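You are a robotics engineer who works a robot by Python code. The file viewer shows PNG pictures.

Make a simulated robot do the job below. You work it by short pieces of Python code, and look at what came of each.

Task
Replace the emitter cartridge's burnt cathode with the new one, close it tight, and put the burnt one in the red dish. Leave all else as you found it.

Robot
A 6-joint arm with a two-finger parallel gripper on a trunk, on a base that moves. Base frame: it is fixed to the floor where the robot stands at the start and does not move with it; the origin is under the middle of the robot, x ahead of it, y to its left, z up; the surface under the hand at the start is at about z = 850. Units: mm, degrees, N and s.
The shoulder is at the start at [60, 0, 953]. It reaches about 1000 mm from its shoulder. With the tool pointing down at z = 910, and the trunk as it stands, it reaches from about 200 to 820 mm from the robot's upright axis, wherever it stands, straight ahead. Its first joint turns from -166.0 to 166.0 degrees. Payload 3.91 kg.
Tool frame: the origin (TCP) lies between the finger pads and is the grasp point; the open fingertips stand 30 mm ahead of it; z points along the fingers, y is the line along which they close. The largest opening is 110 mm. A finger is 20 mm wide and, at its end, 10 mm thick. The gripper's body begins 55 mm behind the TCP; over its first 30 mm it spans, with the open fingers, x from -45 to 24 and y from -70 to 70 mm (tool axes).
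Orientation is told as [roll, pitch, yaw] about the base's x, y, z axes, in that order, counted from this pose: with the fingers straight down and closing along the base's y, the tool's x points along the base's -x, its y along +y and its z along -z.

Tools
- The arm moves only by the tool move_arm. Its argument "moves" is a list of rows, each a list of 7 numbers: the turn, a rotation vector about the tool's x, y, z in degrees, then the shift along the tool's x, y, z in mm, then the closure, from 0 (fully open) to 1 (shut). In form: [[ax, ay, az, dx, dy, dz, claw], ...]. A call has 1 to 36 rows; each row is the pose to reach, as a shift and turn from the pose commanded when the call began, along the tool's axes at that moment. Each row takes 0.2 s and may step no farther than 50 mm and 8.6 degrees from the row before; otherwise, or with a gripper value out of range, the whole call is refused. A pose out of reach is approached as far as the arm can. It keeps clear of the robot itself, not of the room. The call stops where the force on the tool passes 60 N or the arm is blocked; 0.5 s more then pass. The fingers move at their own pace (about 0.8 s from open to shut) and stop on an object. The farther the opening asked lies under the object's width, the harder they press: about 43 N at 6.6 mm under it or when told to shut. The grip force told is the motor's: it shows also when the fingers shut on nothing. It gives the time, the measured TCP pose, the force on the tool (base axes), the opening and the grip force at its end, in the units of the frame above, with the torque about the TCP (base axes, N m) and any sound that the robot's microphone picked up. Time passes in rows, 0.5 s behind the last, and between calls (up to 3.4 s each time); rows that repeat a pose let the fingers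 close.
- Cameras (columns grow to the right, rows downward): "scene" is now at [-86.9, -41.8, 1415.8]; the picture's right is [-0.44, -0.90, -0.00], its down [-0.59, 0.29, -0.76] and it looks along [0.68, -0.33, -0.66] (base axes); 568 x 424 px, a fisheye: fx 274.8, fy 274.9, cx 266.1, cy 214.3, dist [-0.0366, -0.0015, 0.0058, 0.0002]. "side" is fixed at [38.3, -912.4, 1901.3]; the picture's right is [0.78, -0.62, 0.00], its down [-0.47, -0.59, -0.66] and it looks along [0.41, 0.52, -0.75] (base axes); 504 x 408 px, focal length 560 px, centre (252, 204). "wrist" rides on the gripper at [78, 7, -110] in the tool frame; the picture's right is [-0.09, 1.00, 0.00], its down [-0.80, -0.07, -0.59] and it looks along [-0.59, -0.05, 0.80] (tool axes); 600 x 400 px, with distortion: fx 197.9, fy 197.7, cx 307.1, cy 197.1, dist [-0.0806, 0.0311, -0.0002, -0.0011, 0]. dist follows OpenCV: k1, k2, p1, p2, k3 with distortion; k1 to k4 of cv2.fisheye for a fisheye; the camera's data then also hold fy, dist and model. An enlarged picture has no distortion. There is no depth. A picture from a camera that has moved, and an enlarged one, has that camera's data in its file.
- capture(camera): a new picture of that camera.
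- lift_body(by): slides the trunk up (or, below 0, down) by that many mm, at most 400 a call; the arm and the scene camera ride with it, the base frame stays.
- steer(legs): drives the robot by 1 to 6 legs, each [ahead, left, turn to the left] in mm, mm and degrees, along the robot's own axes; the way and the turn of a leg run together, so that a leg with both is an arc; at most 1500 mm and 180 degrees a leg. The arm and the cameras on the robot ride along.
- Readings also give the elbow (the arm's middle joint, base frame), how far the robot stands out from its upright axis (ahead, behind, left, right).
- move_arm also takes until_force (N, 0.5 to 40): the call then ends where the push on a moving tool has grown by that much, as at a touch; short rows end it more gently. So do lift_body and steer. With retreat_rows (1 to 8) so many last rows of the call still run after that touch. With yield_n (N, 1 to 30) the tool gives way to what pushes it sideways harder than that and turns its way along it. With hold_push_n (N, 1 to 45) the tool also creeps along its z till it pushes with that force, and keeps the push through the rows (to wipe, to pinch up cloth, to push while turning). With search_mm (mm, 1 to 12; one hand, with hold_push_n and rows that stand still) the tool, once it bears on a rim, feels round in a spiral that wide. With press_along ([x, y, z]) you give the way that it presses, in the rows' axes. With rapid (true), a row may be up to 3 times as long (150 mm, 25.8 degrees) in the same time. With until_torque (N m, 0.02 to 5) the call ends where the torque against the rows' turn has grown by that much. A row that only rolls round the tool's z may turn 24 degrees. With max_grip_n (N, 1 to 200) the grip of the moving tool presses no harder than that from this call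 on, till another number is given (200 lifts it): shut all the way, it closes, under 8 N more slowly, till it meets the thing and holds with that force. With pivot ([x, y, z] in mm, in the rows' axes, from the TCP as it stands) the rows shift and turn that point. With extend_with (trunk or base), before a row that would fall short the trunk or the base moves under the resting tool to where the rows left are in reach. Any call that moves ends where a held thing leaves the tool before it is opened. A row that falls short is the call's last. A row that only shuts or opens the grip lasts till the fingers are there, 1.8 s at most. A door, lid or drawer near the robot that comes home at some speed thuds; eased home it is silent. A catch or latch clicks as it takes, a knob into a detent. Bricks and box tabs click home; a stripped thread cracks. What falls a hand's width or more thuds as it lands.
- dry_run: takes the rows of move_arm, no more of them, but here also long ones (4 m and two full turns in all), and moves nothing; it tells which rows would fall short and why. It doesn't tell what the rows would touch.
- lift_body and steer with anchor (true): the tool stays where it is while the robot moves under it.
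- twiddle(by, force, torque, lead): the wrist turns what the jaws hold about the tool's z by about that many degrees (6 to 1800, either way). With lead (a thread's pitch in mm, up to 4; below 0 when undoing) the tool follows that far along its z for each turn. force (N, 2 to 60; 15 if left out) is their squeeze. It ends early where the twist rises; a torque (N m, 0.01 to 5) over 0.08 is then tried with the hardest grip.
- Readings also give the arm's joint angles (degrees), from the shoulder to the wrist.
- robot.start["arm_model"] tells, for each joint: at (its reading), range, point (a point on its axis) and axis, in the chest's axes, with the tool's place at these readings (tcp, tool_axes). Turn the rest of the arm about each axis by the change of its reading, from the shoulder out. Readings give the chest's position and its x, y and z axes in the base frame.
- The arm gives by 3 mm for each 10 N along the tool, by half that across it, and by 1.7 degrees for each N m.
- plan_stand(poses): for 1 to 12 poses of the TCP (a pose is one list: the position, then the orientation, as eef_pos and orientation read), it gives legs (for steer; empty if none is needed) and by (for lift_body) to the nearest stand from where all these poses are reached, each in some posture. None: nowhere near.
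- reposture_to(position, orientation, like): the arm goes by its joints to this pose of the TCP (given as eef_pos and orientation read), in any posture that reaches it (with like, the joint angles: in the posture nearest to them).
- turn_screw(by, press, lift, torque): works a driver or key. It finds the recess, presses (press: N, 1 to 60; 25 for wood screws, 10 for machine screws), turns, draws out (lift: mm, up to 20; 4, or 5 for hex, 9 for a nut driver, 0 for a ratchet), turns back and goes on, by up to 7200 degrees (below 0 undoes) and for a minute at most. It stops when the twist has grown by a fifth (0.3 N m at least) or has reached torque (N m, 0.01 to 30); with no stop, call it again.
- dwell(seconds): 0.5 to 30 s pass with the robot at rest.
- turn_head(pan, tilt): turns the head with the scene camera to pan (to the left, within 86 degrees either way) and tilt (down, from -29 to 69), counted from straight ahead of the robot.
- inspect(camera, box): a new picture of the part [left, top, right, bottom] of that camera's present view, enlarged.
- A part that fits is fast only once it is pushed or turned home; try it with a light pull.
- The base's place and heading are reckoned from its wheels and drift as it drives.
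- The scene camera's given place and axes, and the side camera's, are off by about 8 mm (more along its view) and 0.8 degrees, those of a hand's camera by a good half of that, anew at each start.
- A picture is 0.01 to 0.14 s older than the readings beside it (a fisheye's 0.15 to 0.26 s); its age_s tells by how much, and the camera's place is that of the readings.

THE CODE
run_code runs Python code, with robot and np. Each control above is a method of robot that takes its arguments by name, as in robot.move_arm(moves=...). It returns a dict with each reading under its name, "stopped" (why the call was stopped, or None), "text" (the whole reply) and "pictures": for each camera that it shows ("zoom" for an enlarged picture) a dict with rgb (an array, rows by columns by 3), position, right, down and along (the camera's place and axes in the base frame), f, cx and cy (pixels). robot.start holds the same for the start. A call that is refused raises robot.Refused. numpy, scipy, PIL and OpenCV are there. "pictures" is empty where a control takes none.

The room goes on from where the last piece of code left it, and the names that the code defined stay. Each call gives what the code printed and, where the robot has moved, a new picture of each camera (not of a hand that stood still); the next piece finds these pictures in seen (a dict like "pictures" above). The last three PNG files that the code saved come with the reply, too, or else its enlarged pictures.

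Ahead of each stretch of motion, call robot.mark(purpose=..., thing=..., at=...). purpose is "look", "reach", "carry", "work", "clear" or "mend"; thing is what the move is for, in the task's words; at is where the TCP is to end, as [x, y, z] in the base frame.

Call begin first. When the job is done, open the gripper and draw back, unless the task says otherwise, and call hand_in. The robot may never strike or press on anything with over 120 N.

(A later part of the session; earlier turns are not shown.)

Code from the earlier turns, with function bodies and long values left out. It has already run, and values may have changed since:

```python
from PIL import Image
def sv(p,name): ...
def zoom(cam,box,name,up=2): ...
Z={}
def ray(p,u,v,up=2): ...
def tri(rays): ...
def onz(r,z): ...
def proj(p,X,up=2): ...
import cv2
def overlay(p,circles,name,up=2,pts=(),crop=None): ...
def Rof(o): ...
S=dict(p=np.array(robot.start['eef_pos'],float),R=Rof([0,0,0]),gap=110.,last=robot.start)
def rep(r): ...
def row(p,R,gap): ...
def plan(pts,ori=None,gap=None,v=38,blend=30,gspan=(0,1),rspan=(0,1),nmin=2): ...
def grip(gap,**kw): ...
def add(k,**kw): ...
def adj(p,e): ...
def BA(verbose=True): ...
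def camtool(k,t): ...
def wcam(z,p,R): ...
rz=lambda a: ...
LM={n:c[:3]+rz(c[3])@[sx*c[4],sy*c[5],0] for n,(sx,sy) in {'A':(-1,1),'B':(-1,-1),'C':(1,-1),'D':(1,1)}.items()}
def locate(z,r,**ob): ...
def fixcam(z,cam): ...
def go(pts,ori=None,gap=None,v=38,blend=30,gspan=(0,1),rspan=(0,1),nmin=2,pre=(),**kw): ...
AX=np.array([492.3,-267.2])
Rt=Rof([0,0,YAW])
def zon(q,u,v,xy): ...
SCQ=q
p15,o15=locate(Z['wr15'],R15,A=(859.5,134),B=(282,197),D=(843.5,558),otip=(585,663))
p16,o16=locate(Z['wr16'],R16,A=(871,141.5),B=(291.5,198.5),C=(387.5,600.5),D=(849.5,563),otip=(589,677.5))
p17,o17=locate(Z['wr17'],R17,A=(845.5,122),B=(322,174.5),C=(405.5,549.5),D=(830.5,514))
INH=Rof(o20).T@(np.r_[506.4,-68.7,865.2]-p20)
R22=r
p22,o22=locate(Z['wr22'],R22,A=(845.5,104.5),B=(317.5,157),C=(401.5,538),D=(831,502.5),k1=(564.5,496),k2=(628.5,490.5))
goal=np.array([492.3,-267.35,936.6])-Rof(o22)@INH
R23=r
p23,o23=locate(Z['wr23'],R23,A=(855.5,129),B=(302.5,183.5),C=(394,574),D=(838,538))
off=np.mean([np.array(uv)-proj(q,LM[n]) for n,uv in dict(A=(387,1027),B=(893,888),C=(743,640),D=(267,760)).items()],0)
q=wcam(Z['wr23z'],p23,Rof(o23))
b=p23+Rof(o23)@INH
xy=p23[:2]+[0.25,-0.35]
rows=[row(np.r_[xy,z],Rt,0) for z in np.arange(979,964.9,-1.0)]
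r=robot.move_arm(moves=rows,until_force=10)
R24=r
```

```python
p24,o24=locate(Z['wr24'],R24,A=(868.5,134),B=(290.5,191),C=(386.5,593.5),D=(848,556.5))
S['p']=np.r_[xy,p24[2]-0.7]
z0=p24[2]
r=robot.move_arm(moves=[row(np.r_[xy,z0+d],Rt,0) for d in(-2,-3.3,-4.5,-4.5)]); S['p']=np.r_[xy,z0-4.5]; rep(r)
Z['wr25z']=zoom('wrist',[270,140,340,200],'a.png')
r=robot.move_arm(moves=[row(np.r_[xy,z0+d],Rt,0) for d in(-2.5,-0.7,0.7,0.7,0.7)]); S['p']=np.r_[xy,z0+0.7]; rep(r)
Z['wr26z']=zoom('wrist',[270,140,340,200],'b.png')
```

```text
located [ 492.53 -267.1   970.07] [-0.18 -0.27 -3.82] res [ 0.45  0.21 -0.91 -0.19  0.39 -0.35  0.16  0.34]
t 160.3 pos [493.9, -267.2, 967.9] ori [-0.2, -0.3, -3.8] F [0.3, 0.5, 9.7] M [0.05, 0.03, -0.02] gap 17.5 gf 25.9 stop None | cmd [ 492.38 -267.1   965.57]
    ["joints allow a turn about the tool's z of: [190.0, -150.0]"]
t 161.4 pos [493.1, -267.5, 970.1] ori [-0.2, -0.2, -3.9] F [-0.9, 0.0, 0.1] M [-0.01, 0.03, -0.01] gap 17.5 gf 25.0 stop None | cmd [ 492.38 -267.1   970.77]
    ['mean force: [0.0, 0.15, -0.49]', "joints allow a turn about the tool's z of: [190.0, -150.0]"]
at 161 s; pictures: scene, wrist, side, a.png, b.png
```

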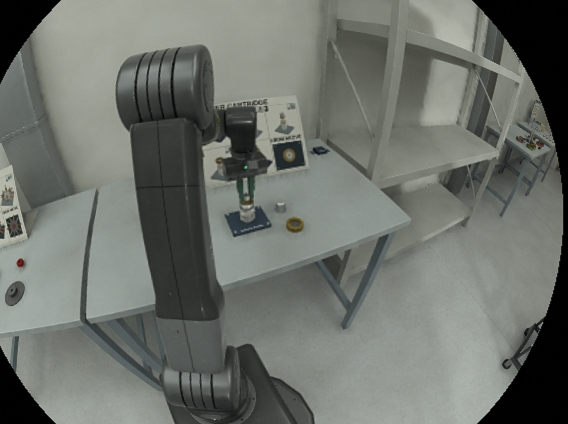

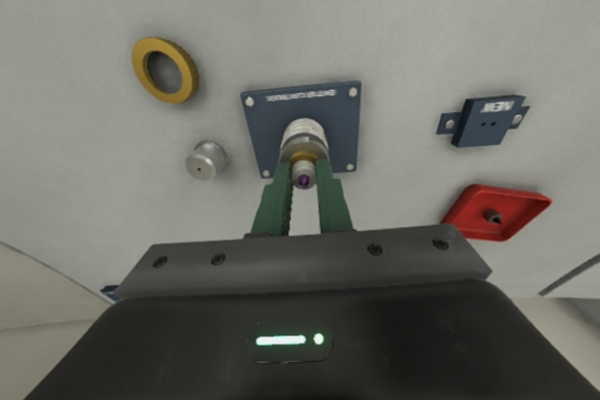

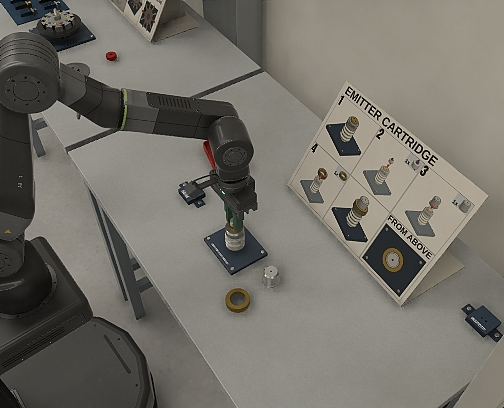

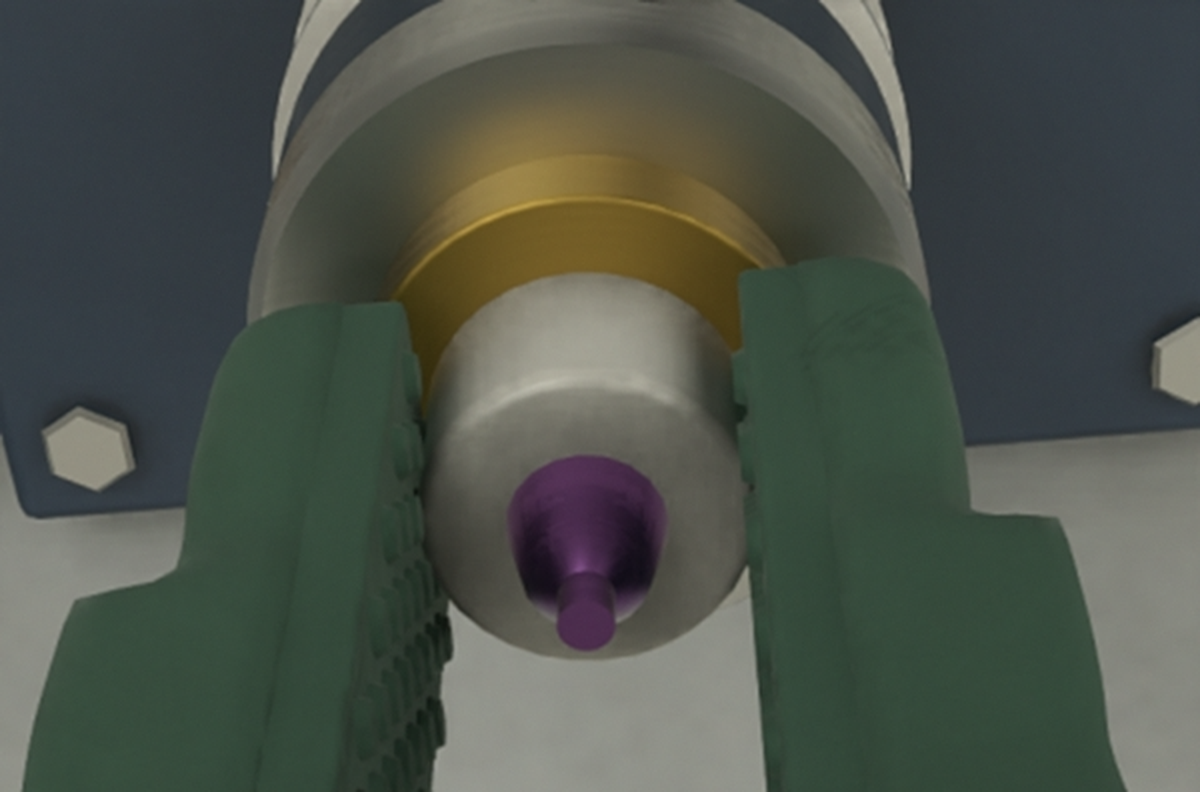

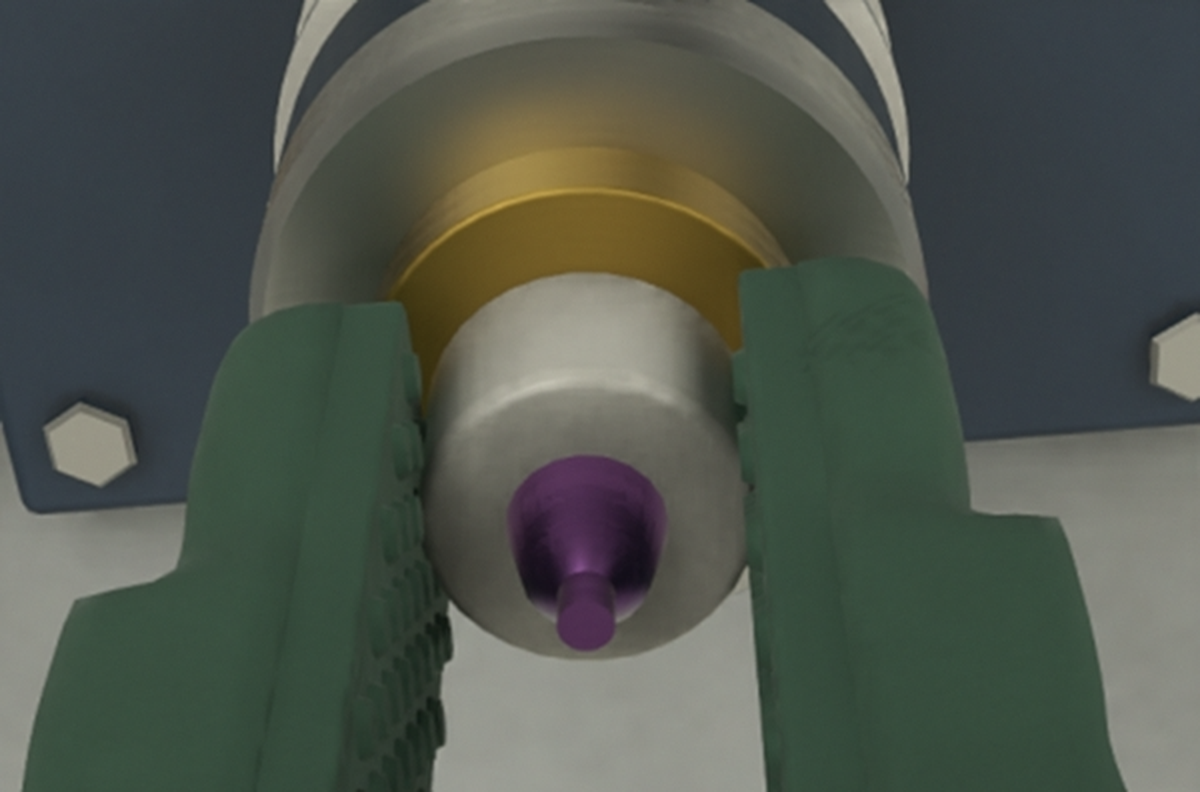

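```python
def edge_profile(z,p,o,zz,xs,name):
    q=wcam(z,p,Rof(o)); g=z['rgb'].astype(np.float32)
    d=q['position'][:2]-AX; d/=np.linalg.norm(d); a0=np.arctan2(d[1],d[0])
    out=[]
    for rr in xs:
        vals=[]
        for a in a0+np.radians(np.linspace(-25,25,21)):
            u,v=proj(q,[AX[0]+rr*np.cos(a),AX[1]+rr*np.sin(a),zz],1)
            vals.append(cv2.getRectSubPix(g,(1,1),(float(u),float(v)))[0,0])
        out.append(np.mean(vals,0))
    out=np.array(out); 
    yb=out[:,0]-out[:,2]; m=(xs>7.5)&(xs<10.5); gr=np.gradient(yb); w=np.clip(gr[m]-0.3*gr[m].max(),0,None); e1=(xs[m]*w).sum()/w.sum()
    L=out.sum(1); m=(xs>12.3)&(xs<13.8); gr=np.gradient(L); w=np.clip(gr[m]-0.3*gr[m].max(),0,None); e2=(xs[m]*w).sum()/w.sum()
    print(name,'cathode edge',round(e1,2),'boss edge',round(e2,2),'diff',round(e2-e1,2))
xs=np.arange(6,16,0.05)
edge_profile(Z['wr15'],p15,o15,936.6,xs,'old untouched')
edge_profile(Z['wr16'],p16,o16,936.6,xs,'old gripped')
edge_profile(Z['wr16z'],p16,o16,936.6,xs,'old gripped z')
edge_profile(Z['wr24'],p24,o24,936.6,xs,'new')
edge_profile(Z['wr24z'],p24,o24,936.6,xs,'new z')
edge_profile(Z['wr25z'],p24,o24,936.6,xs,'new pressed z')
edge_profile(Z['wr26z'],p24,o24,936.6,xs,'new pulled z')
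def rect(z,ref):
    # resample z into ref's intrinsics
    s=z['f']/ref['f']; M=np.array([[s/8,0,z['cx']+s*(235-ref['cx'])],[0,s/8,z['cy']+s*(200-ref['cy'])]])
    return cv2.warpAffine(z['rgb'],M,(700,960),flags=cv2.INTER_CUBIC|cv2.WARP_INVERSE_MAP)
im=np.hstack([rect(Z['sc15'],Z['sc24']),rect(Z['sc24'],Z['sc24'])])
for y in range(0,960,40): im[y,::6]=(255,0,0)
Image.fromarray(im).save('a.png')
```

```text
old untouched cathode edge 8.62 boss edge 12.64 diff 4.01
old gripped cathode edge 8.74 boss edge 12.87 diff 4.13
old gripped z cathode edge 8.63 boss edge 12.82 diff 4.19
new cathode edge 8.66 boss edge 12.89 diff 4.23
new z cathode edge 8.55 boss edge 12.93 diff 4.38
new pressed z cathode edge 8.55 boss edge 12.91 diff 4.36
new pulled z cathode edge 8.56 boss edge 13.39 diff 4.82
at 161 s; pictures: a.png
```

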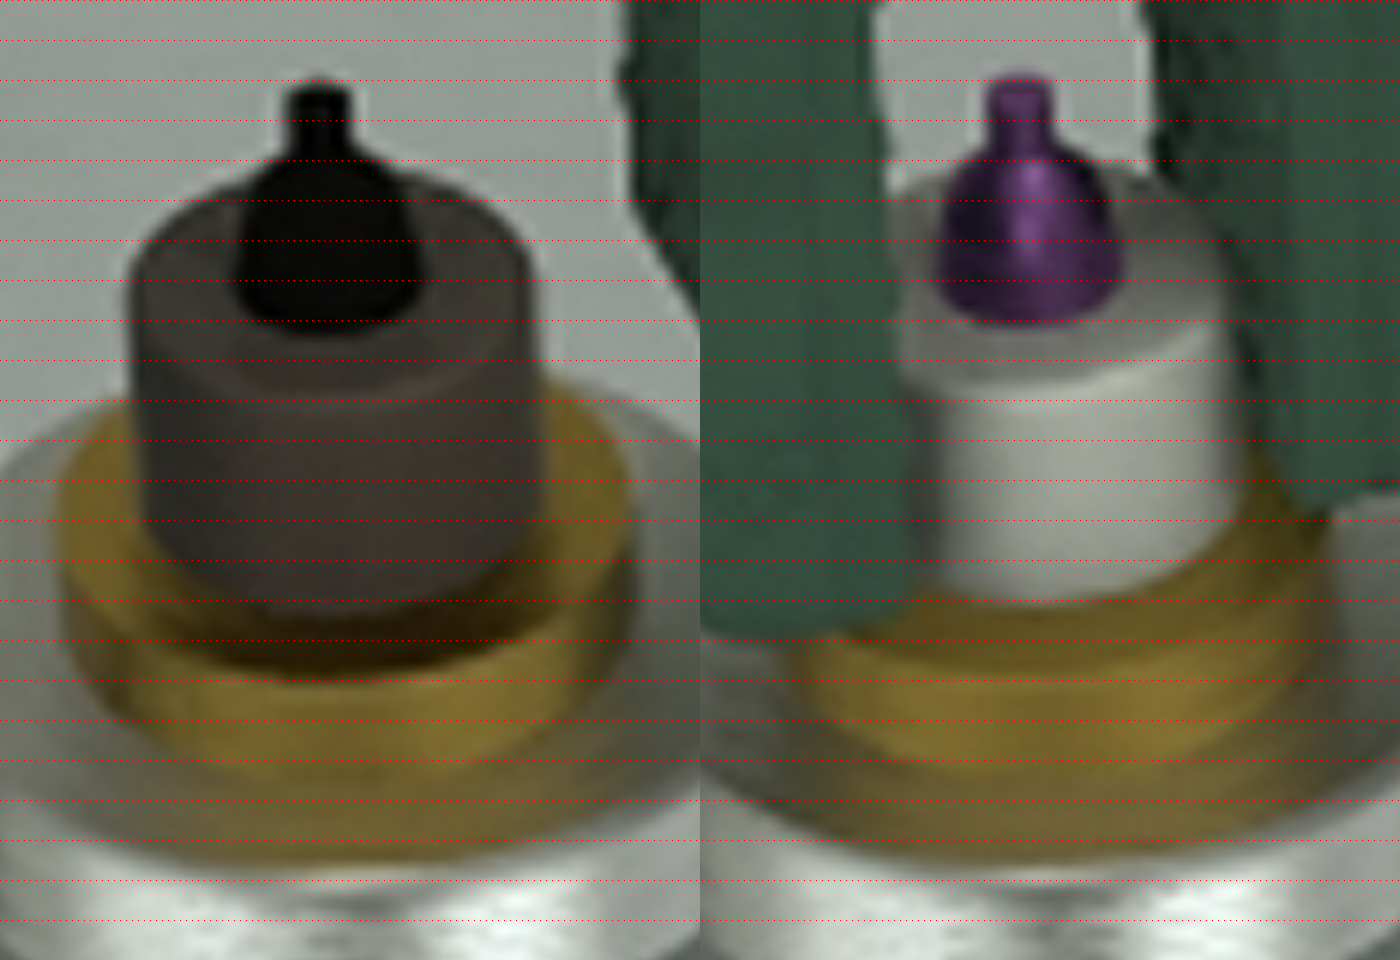

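```python
r=robot.move_arm(moves=[row(np.r_[xy,z0+d],Rt,0) for d in(-0.8,-2.5,-4.5,-6.5,-8.3,-8.3)],max_grip_n=35); S['p']=np.r_[xy,z0-8.3]; rep(r)
Z['wr27z']=zoom('wrist',[270,140,340,200],'a.png')
r=robot.move_arm(moves=[row(np.r_[xy,z0+d],Rt,0) for d in(-5.5,-2.5,-0.7,0.2,0.2,0.2)]); S['p']=np.r_[xy,z0+0.2]; rep(r)
Z['wr28z']=zoom('wrist',[270,140,340,200],'b.png')
edge_profile(Z['wr27z'],p24,o24,936.6,xs,'new pressed z')
edge_profile(Z['wr28z'],p24,o24,936.6,xs,'new pulled z')
```

```text
t 162.7 pos [492.7, -266.3, 968.0] ori [0.0, -0.5, -3.7] F [0.1, 1.2, 18.2] M [0.1, 0.06, 0.01] gap 17.4 gf 36.3 stop None | cmd [ 492.38 -267.1   961.77]
    ["joints allow a turn about the tool's z of: [190.0, -150.0]"]
t 164.0 pos [492.7, -266.7, 968.3] ori [0.0, -0.2, -3.8] F [-0.8, 0.8, -1.1] M [0.02, -0.02, 0.02] gap 17.4 gf 36.6 stop None | cmd [ 492.38 -267.1   970.27]
    ['mean force: [0.03, 0.35, -0.05]', "joints allow a turn about the tool's z of: [190.0, -150.0]"]
new pressed z cathode edge 8.55 boss edge 12.86 diff 4.31
new pulled z cathode edge 8.55 boss edge 12.99 diff 4.44
at 164 s; pictures: scene, wrist, side, a.png, b.png
```

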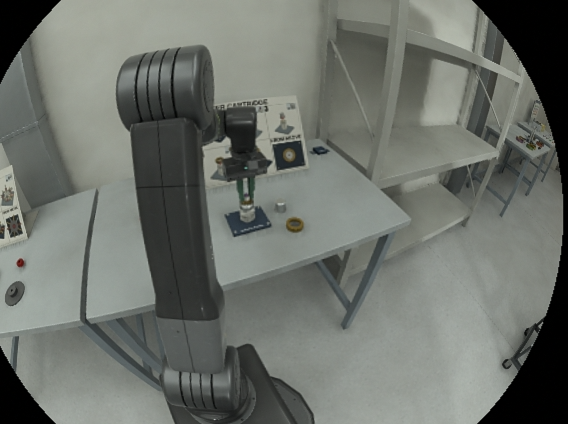

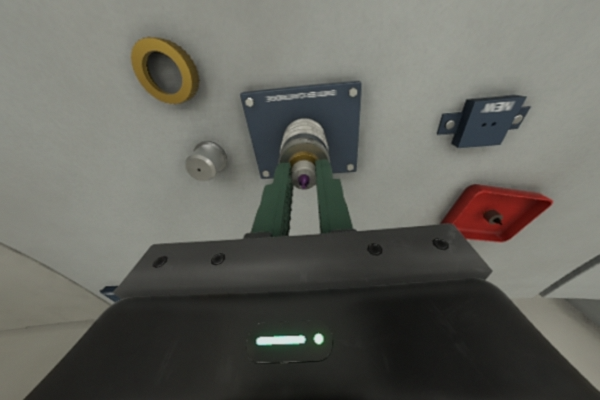

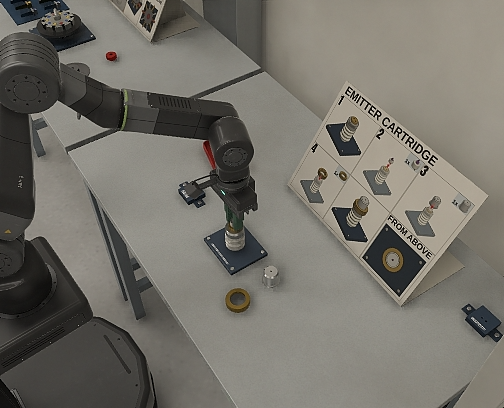

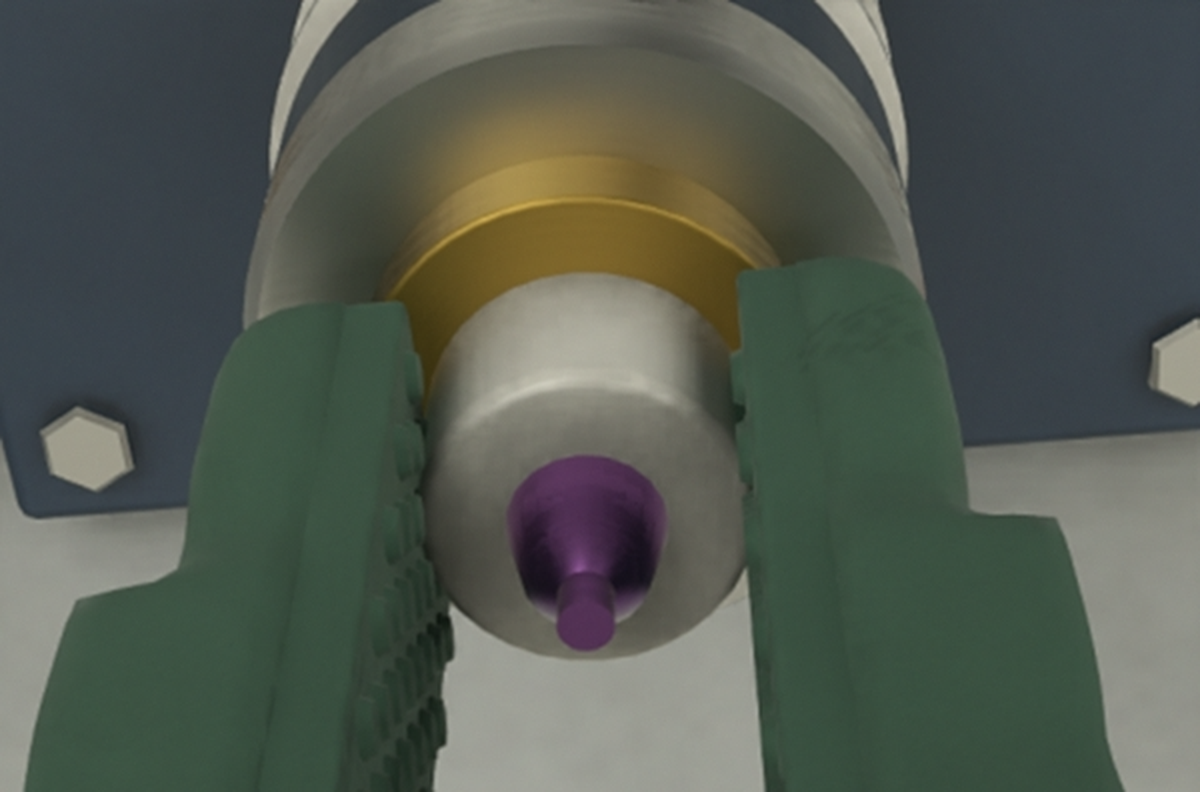

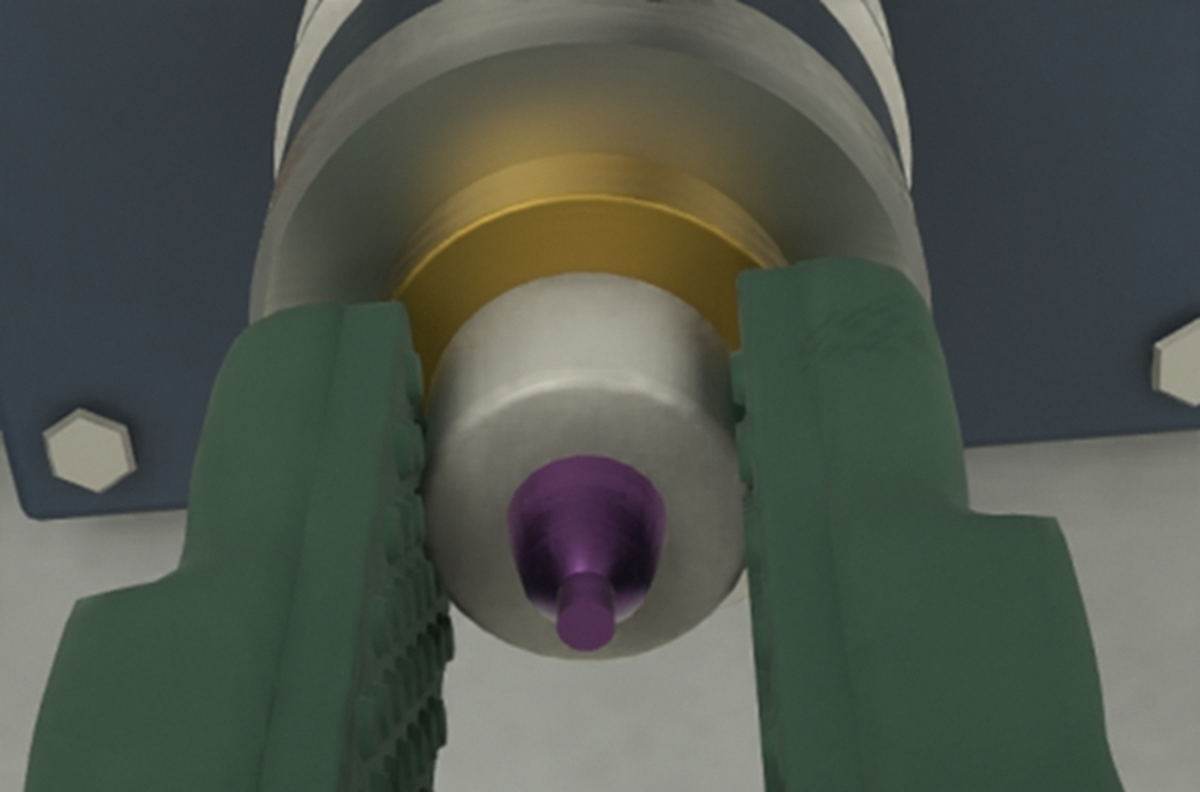

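```python
rs=[ray(wcam(Z['wr24'],p24,Rof(o24)),9.5,568),ray(wcam(Z['wr22'],p22,Rof(o22)),56,507),ray(wcam(Z['wr17'],p17,Rof(o17)),62,521),ray(fixcam(Z['sc23'],'scene'),1087+.9,550+.9)]
caph,e=tri(rs); print('cap hole',caph,e)
assert np.linalg.norm(caph[:2]-[500,-385])<3
r=robot.move_arm(moves=[row(np.r_[xy,z0+d],Rt,0) for d in(-0.8,-1.5)]); S['p']=np.r_[xy,z0-1.5]; rep(r)
robot.mark(purpose='clear',thing="the new cathode",at=[492.3,-267.2,1010])
grip(34)
robot.mark(purpose='reach',thing="the cartridge's cap",at=[float(caph[0]),float(caph[1]),893])
r=go([np.r_[xy,1020],np.r_[caph[:2],1020],np.r_[caph[:2],896]],gap=52,blend=35,gspan=(.1,.6)); R29=r
Z['wr29']=zoom('wrist',[235,55,435,225],'a.png')
Z['sc29']=zoom('scene',[225,180,270,225],'c.png')
Z['sd29']=zoom('side',[205,195,295,315],'b.png')
im=np.hstack([rect(Z['sc15'],Z['sc29']),rect(Z['sc29'],Z['sc29'])])
for y in range(0,960,40): im[y,::6]=(255,0,0)
Image.fromarray(im).save('c.png')
```

```text
cap hole [ 500.69 -385.01  884.7 ] [0.1, 0.2, 0.1, 0.1]
t 165.0 pos [492.7, -266.7, 968.0] ori [0.0, -0.2, -3.7] F [1.1, 1.0, 5.3] M [0.05, 0.03, -0.01] gap 17.4 gf 36.1 stop None | cmd [ 492.38 -267.1   968.57]
    ["joints allow a turn about the tool's z of: [190.0, -150.0]"]
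t 166.2 pos [492.2, -268.0, 969.4] ori [0.0, -0.1, -3.8] F [-0.7, -0.6, 0.2] M [0.02, 0.02, 0.01] gap 34.4 gf 0.0 stop None | cmd [ 492.38 -267.1   968.57]
    ['mean force: [-0.09, 0.47, -0.25]', "joints allow a turn about the tool's z of: [190.0, -150.0]"]
t 169.2 pos [502.2, -385.1, 894.9] ori [-0.1, -0.2, -3.7] F [-0.5, 0.2, 0.1] M [0.0, 0.01, -0.02] gap 52.4 gf 0.0 stop None | cmd [ 500.69 -385.01  896.  ]
    ["joints allow a turn about the tool's z of: [200.0, -140.0]"]
at 169 s; pictures: scene, wrist, side, a.png, b.png, c.png
```

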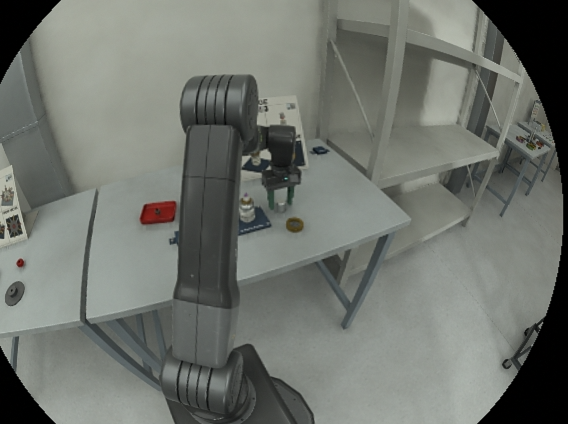

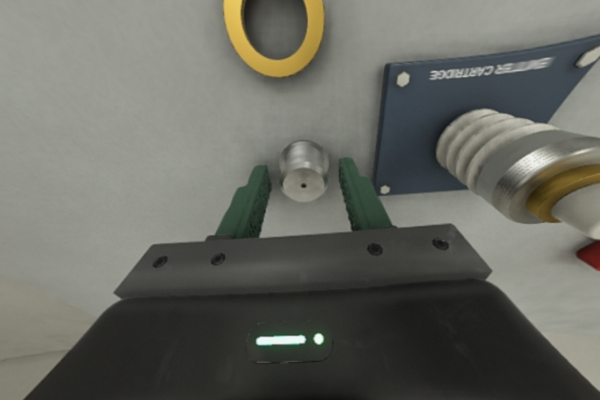

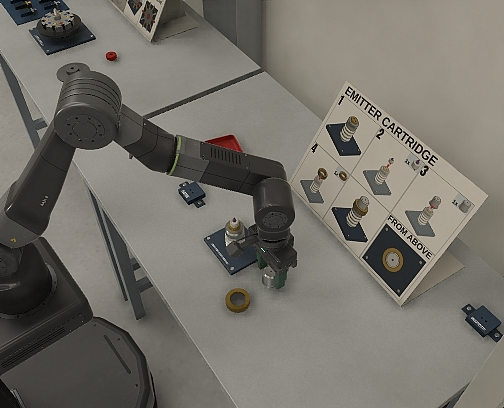

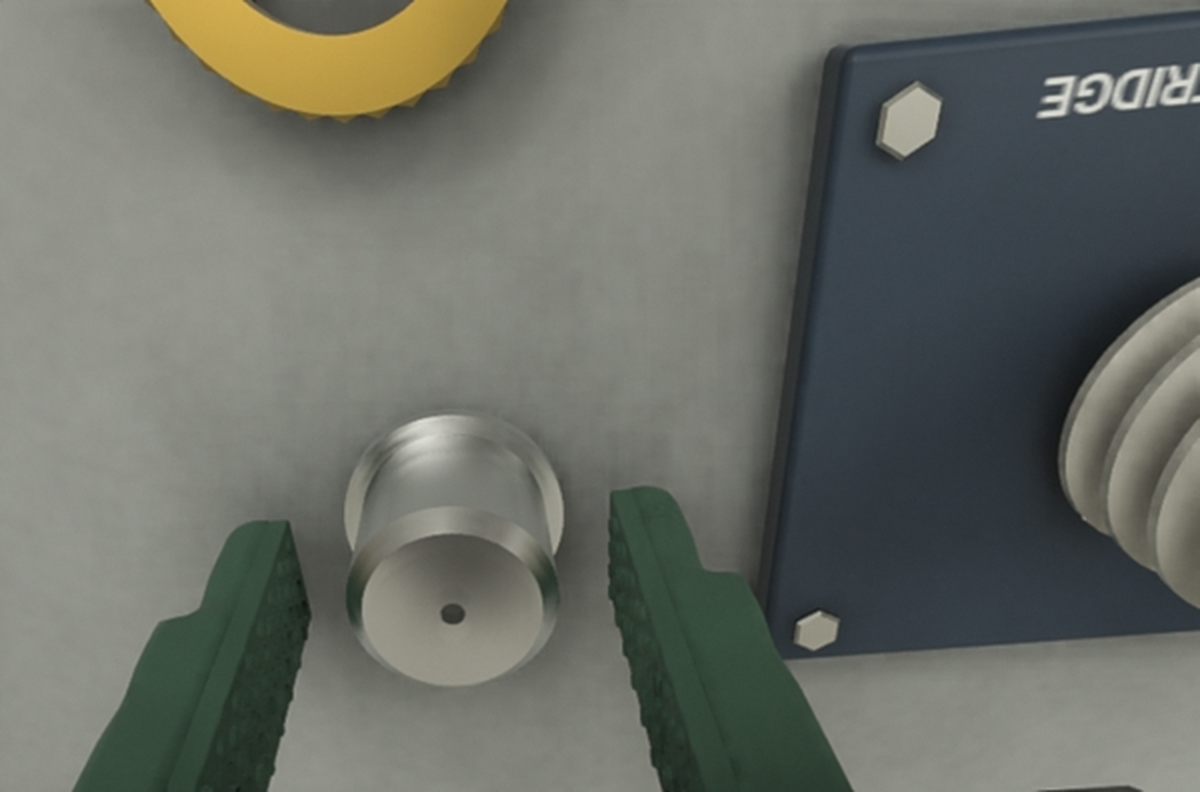

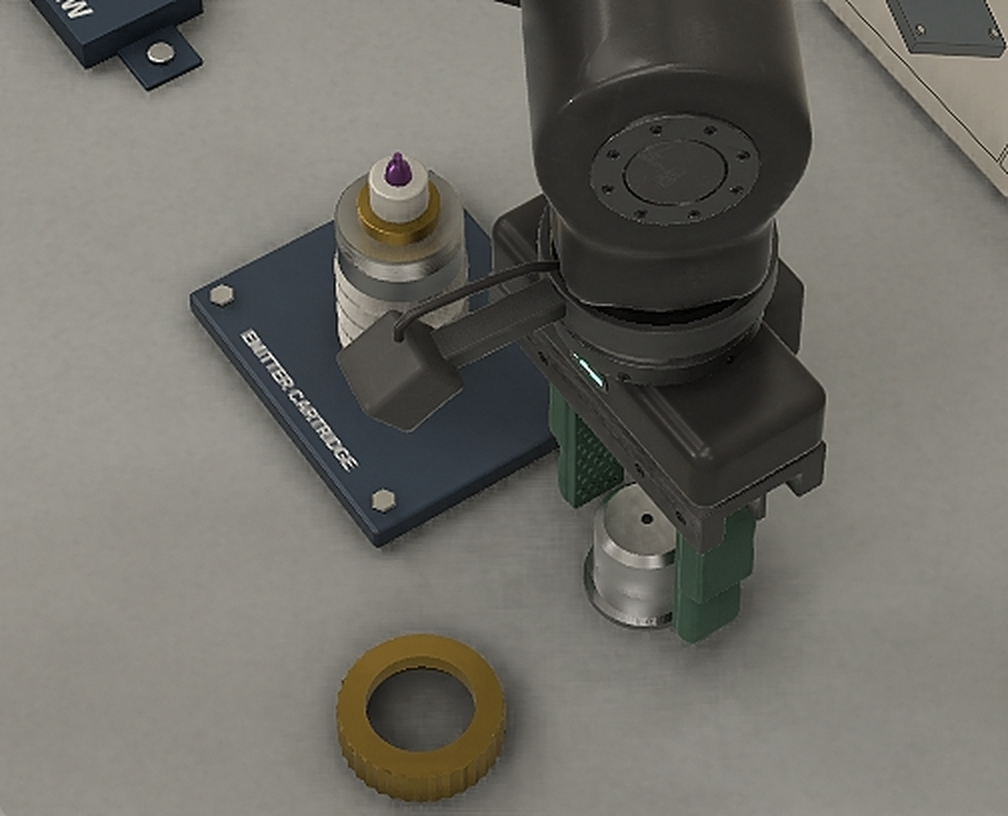

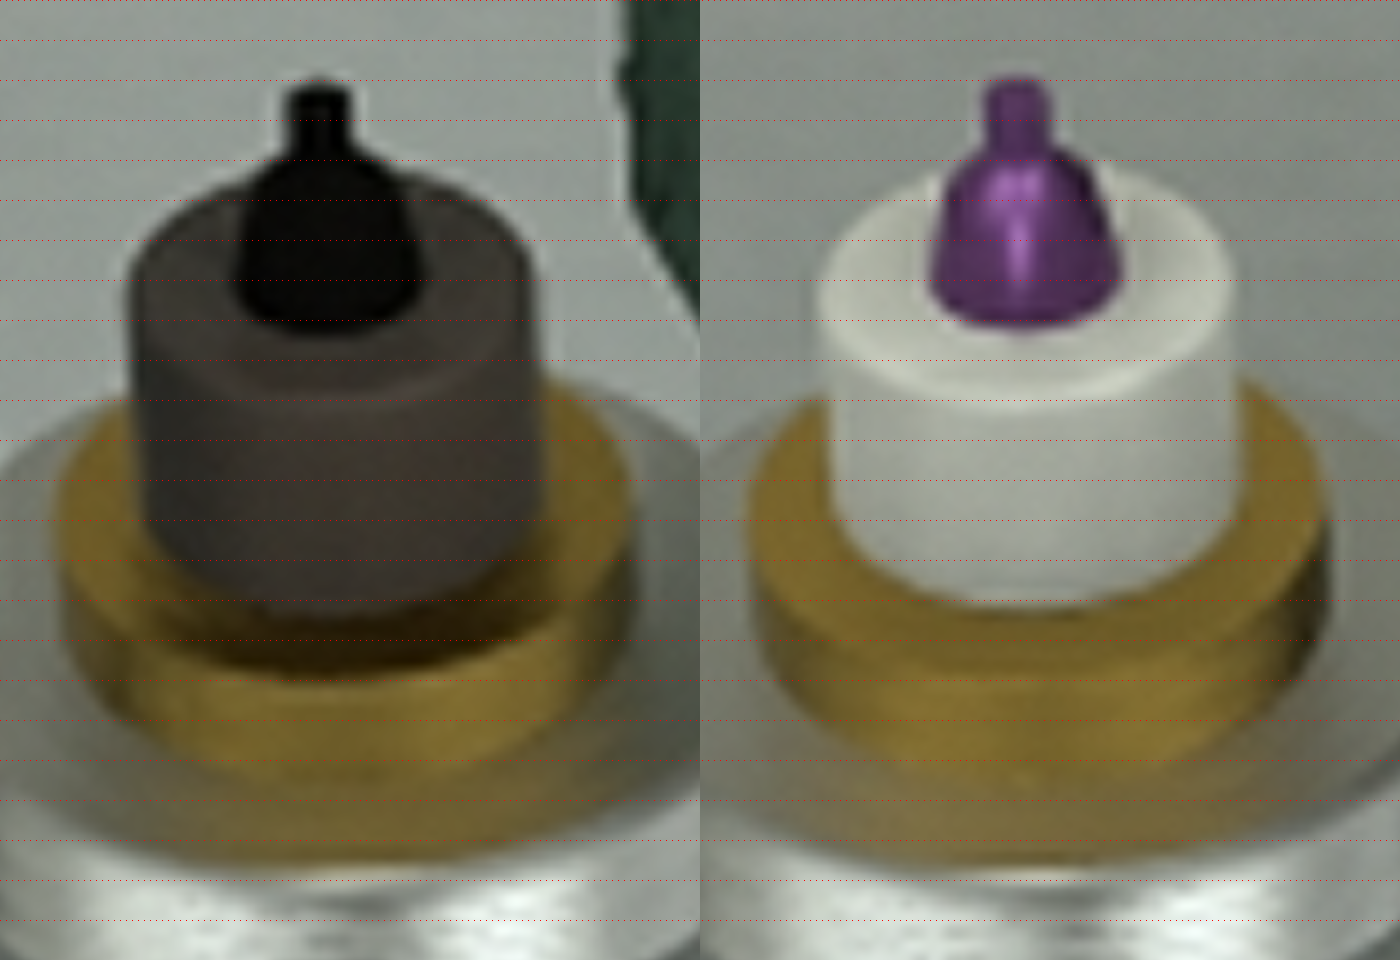

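```python
LM['caph']=caph
p29,o29=locate(Z['wr29'],R29,B=(911,118.5),C=(818,632),caph=(453,614))
assert np.linalg.norm(p29[:2]-caph[:2])<3
S['p']=p29.copy()
tp=np.r_[caph[:2],893.3]
r=robot.move_arm(moves=[row(tp,Rt,44),row(tp,Rt,0)],max_grip_n=25); S.update(p=tp,R=Rt,gap=0); rep(r)
assert 31<r['finger_gap']<35
robot.mark(purpose='carry',thing="the cartridge's cap, onto the cartridge",at=[492.3,-267.2,973.2])
r=go([np.r_[caph[:2],1030],np.r_[AX,1030],np.r_[AX,1012]],blend=40); R30=r
Z['wr30']=zoom('wrist',[215,50,395,230],'a.png')
Z['sc30']=zoom('scene',[210,165,290,245],'c.png')
Z['sd30']=zoom('side',[195,195,275,275],'b.png')
```

```text
located [ 501.37 -384.94  895.72] [-0.06 -0.17 -3.78] res [ 0.87  0.61  0.01 -0.57 -1.02 -0.27]
t 171.1 pos [501.8, -386.7, 893.2] ori [0.0, -0.3, -3.7] F [0.4, -0.4, -0.2] M [0.03, 0.03, 0.03] gap 33.1 gf 25.7 stop None | cmd [ 500.69 -385.01  893.3 ]
    ["joints allow a turn about the tool's z of: [200.0, -140.0]"]
t 173.4 pos [491.3, -266.5, 1013.1] ori [0.0, -0.3, -3.7] F [0.3, -0.2, -0.8] M [0.03, 0.01, -0.02] gap 33.1 gf 25.6 stop None | cmd [ 492.3 -267.2 1012. ]
    ["joints allow a turn about the tool's z of: [190.0, -150.0]"]
at 173 s; pictures: scene, wrist, side, a.png, c.png, b.png
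```

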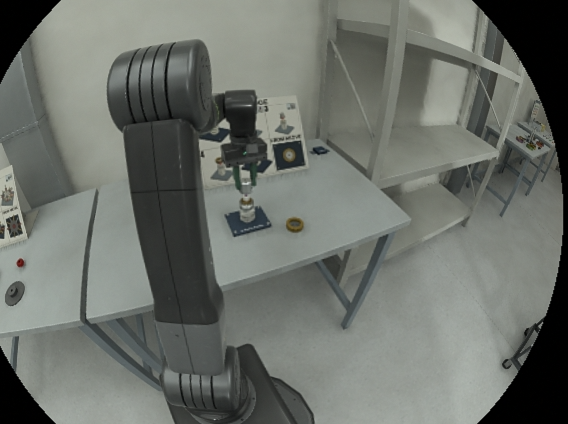

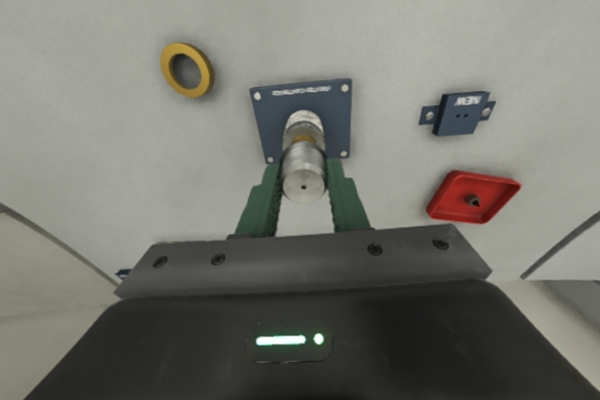

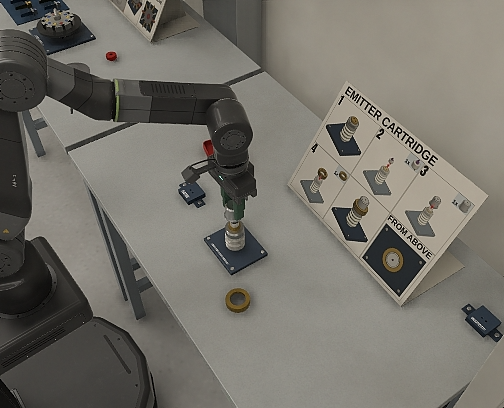

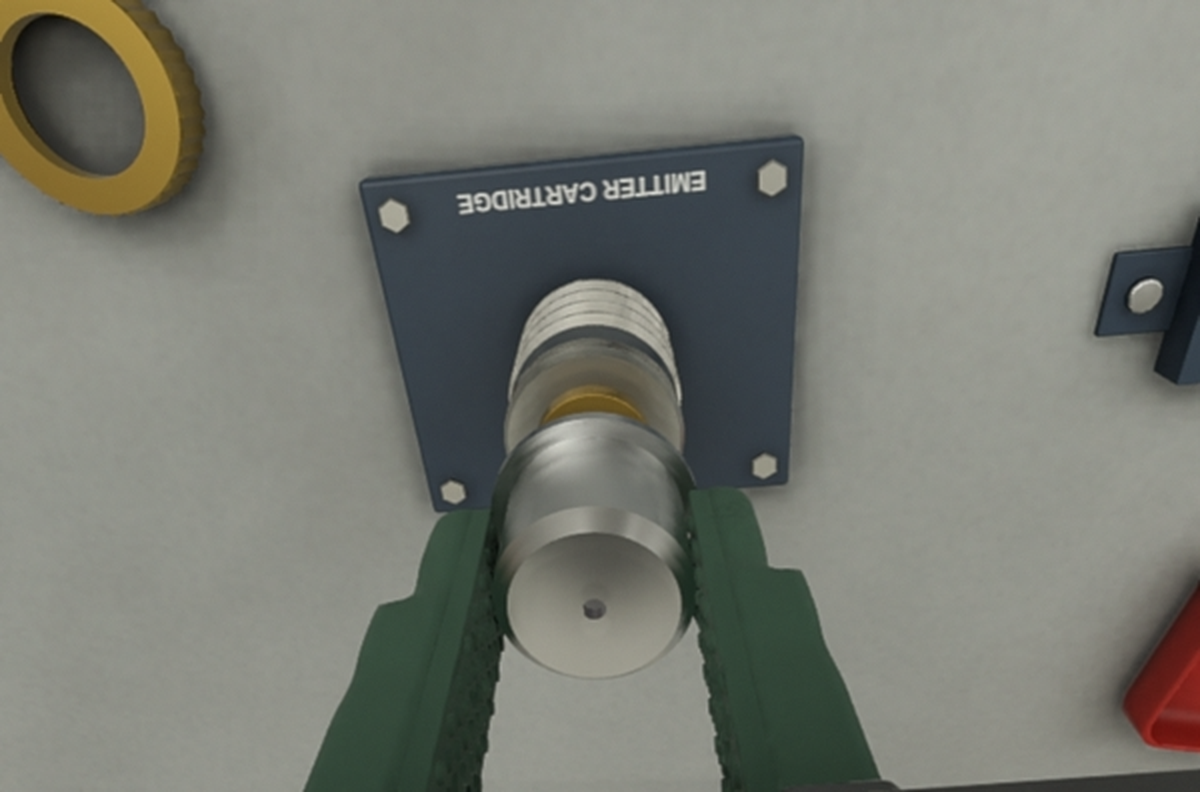

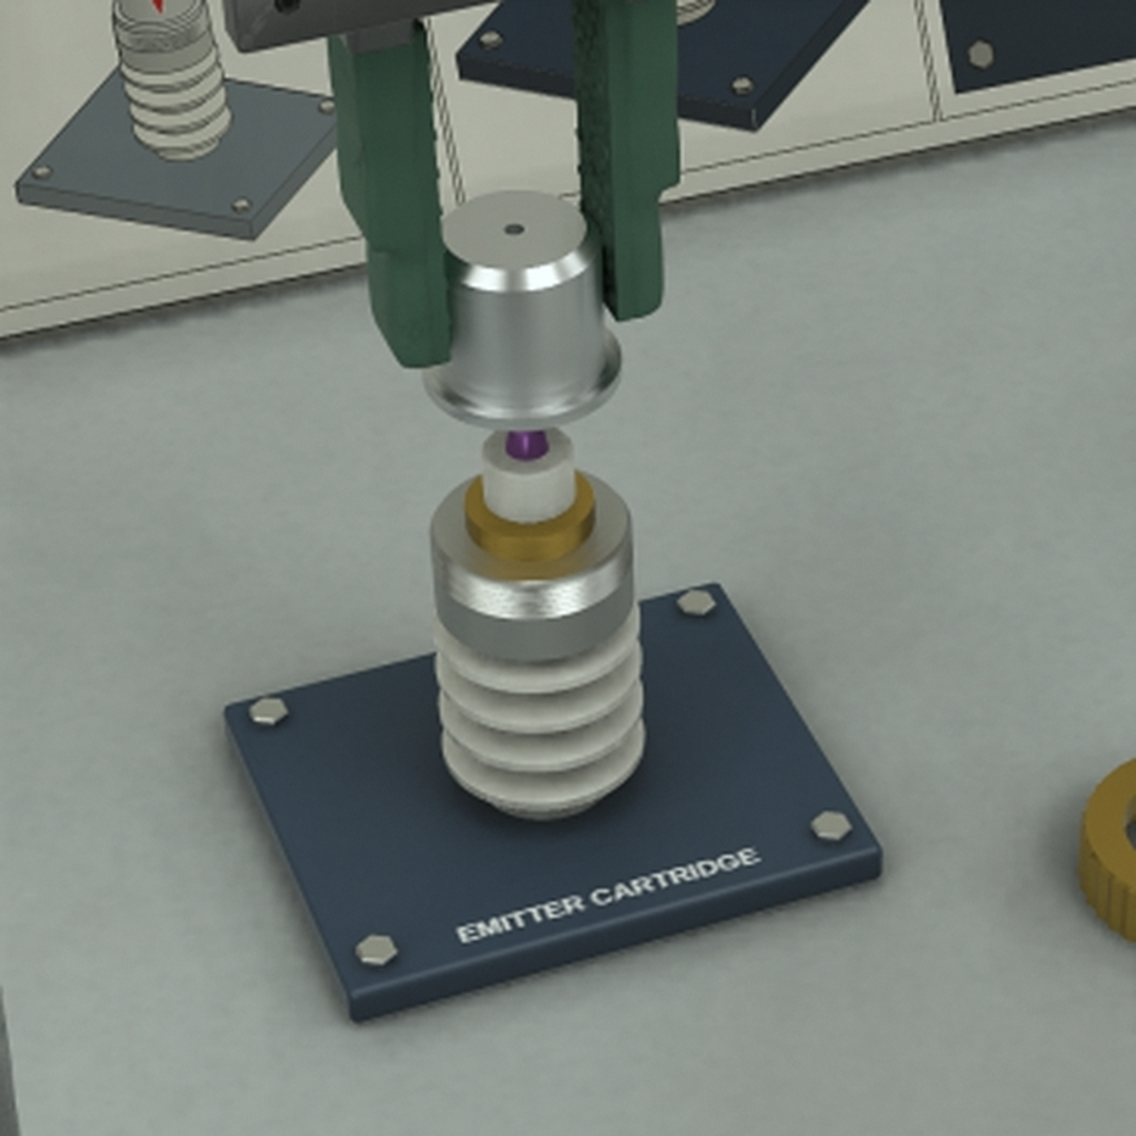

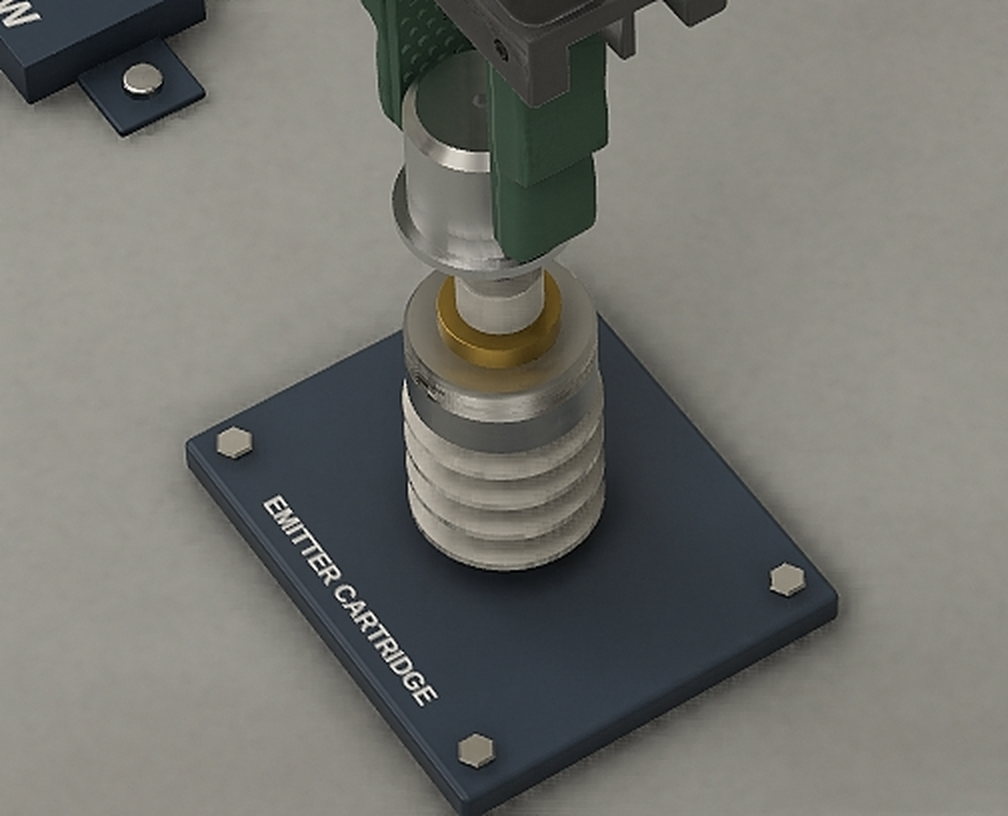

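```python
p30,o30=locate(Z['wr30'],R30,A=(772,178.5),B=(394,216),C=(453,492.5),D=(765,466.5),s1=(1145.5,296))
SDQ=fixcam(Z['sd4'],'side')
h30,e=tri([ray(wcam(Z['wr30'],p30,Rof(o30)),594.5,609),ray(SCQ,514,229.5),ray(SDQ,481,100)]); print('cap hole',h30,e)
CAPH=Rof(o30).T@(h30-p30); print(CAPH)
goal=np.array([492.3,-267.25,931])-Rof(o30)@(CAPH+[0,0,33.8]); print(goal)
assert np.linalg.norm(p30[:2]-goal[:2])<3.5
S['p']=p30.copy()
r=go([np.r_[goal[:2],1005],np.r_[goal[:2],983]],v=8,blend=5); R31=r
Z['wr31']=zoom('wrist',[215,70,395,230],'a.png')
Z['sc31']=zoom('scene',[210,165,290,245],'c.png')
Z['sd31']=zoom('side',[195,195,275,275],'b.png')
```

```text
located [ 490.94 -266.44 1012.42] [ 0.02 -0.29 -3.76] res [ 0.14  0.1  -0.05 -0.17  0.35 -0.41 -0.66 -0.19  0.18  0.46]
cap hole [ 490.29 -266.54 1003.68] [0.3, 0.3, 0.2]
[ 0.68 -0.14  8.74]
[ 492.78 -267.16  973.54]
t 174.8 pos [493.8, -269.1, 982.1] ori [0.0, -0.3, -3.7] F [0.1, 0.4, -1.2] M [0.01, 0.0, -0.01] gap 33.1 gf 25.2 stop None | cmd [ 492.78 -267.16  983.  ]
    ["joints allow a turn about the tool's z of: [190.0, -150.0]"]
at 175 s; pictures: scene, wrist, side, a.png, c.png, b.png
```

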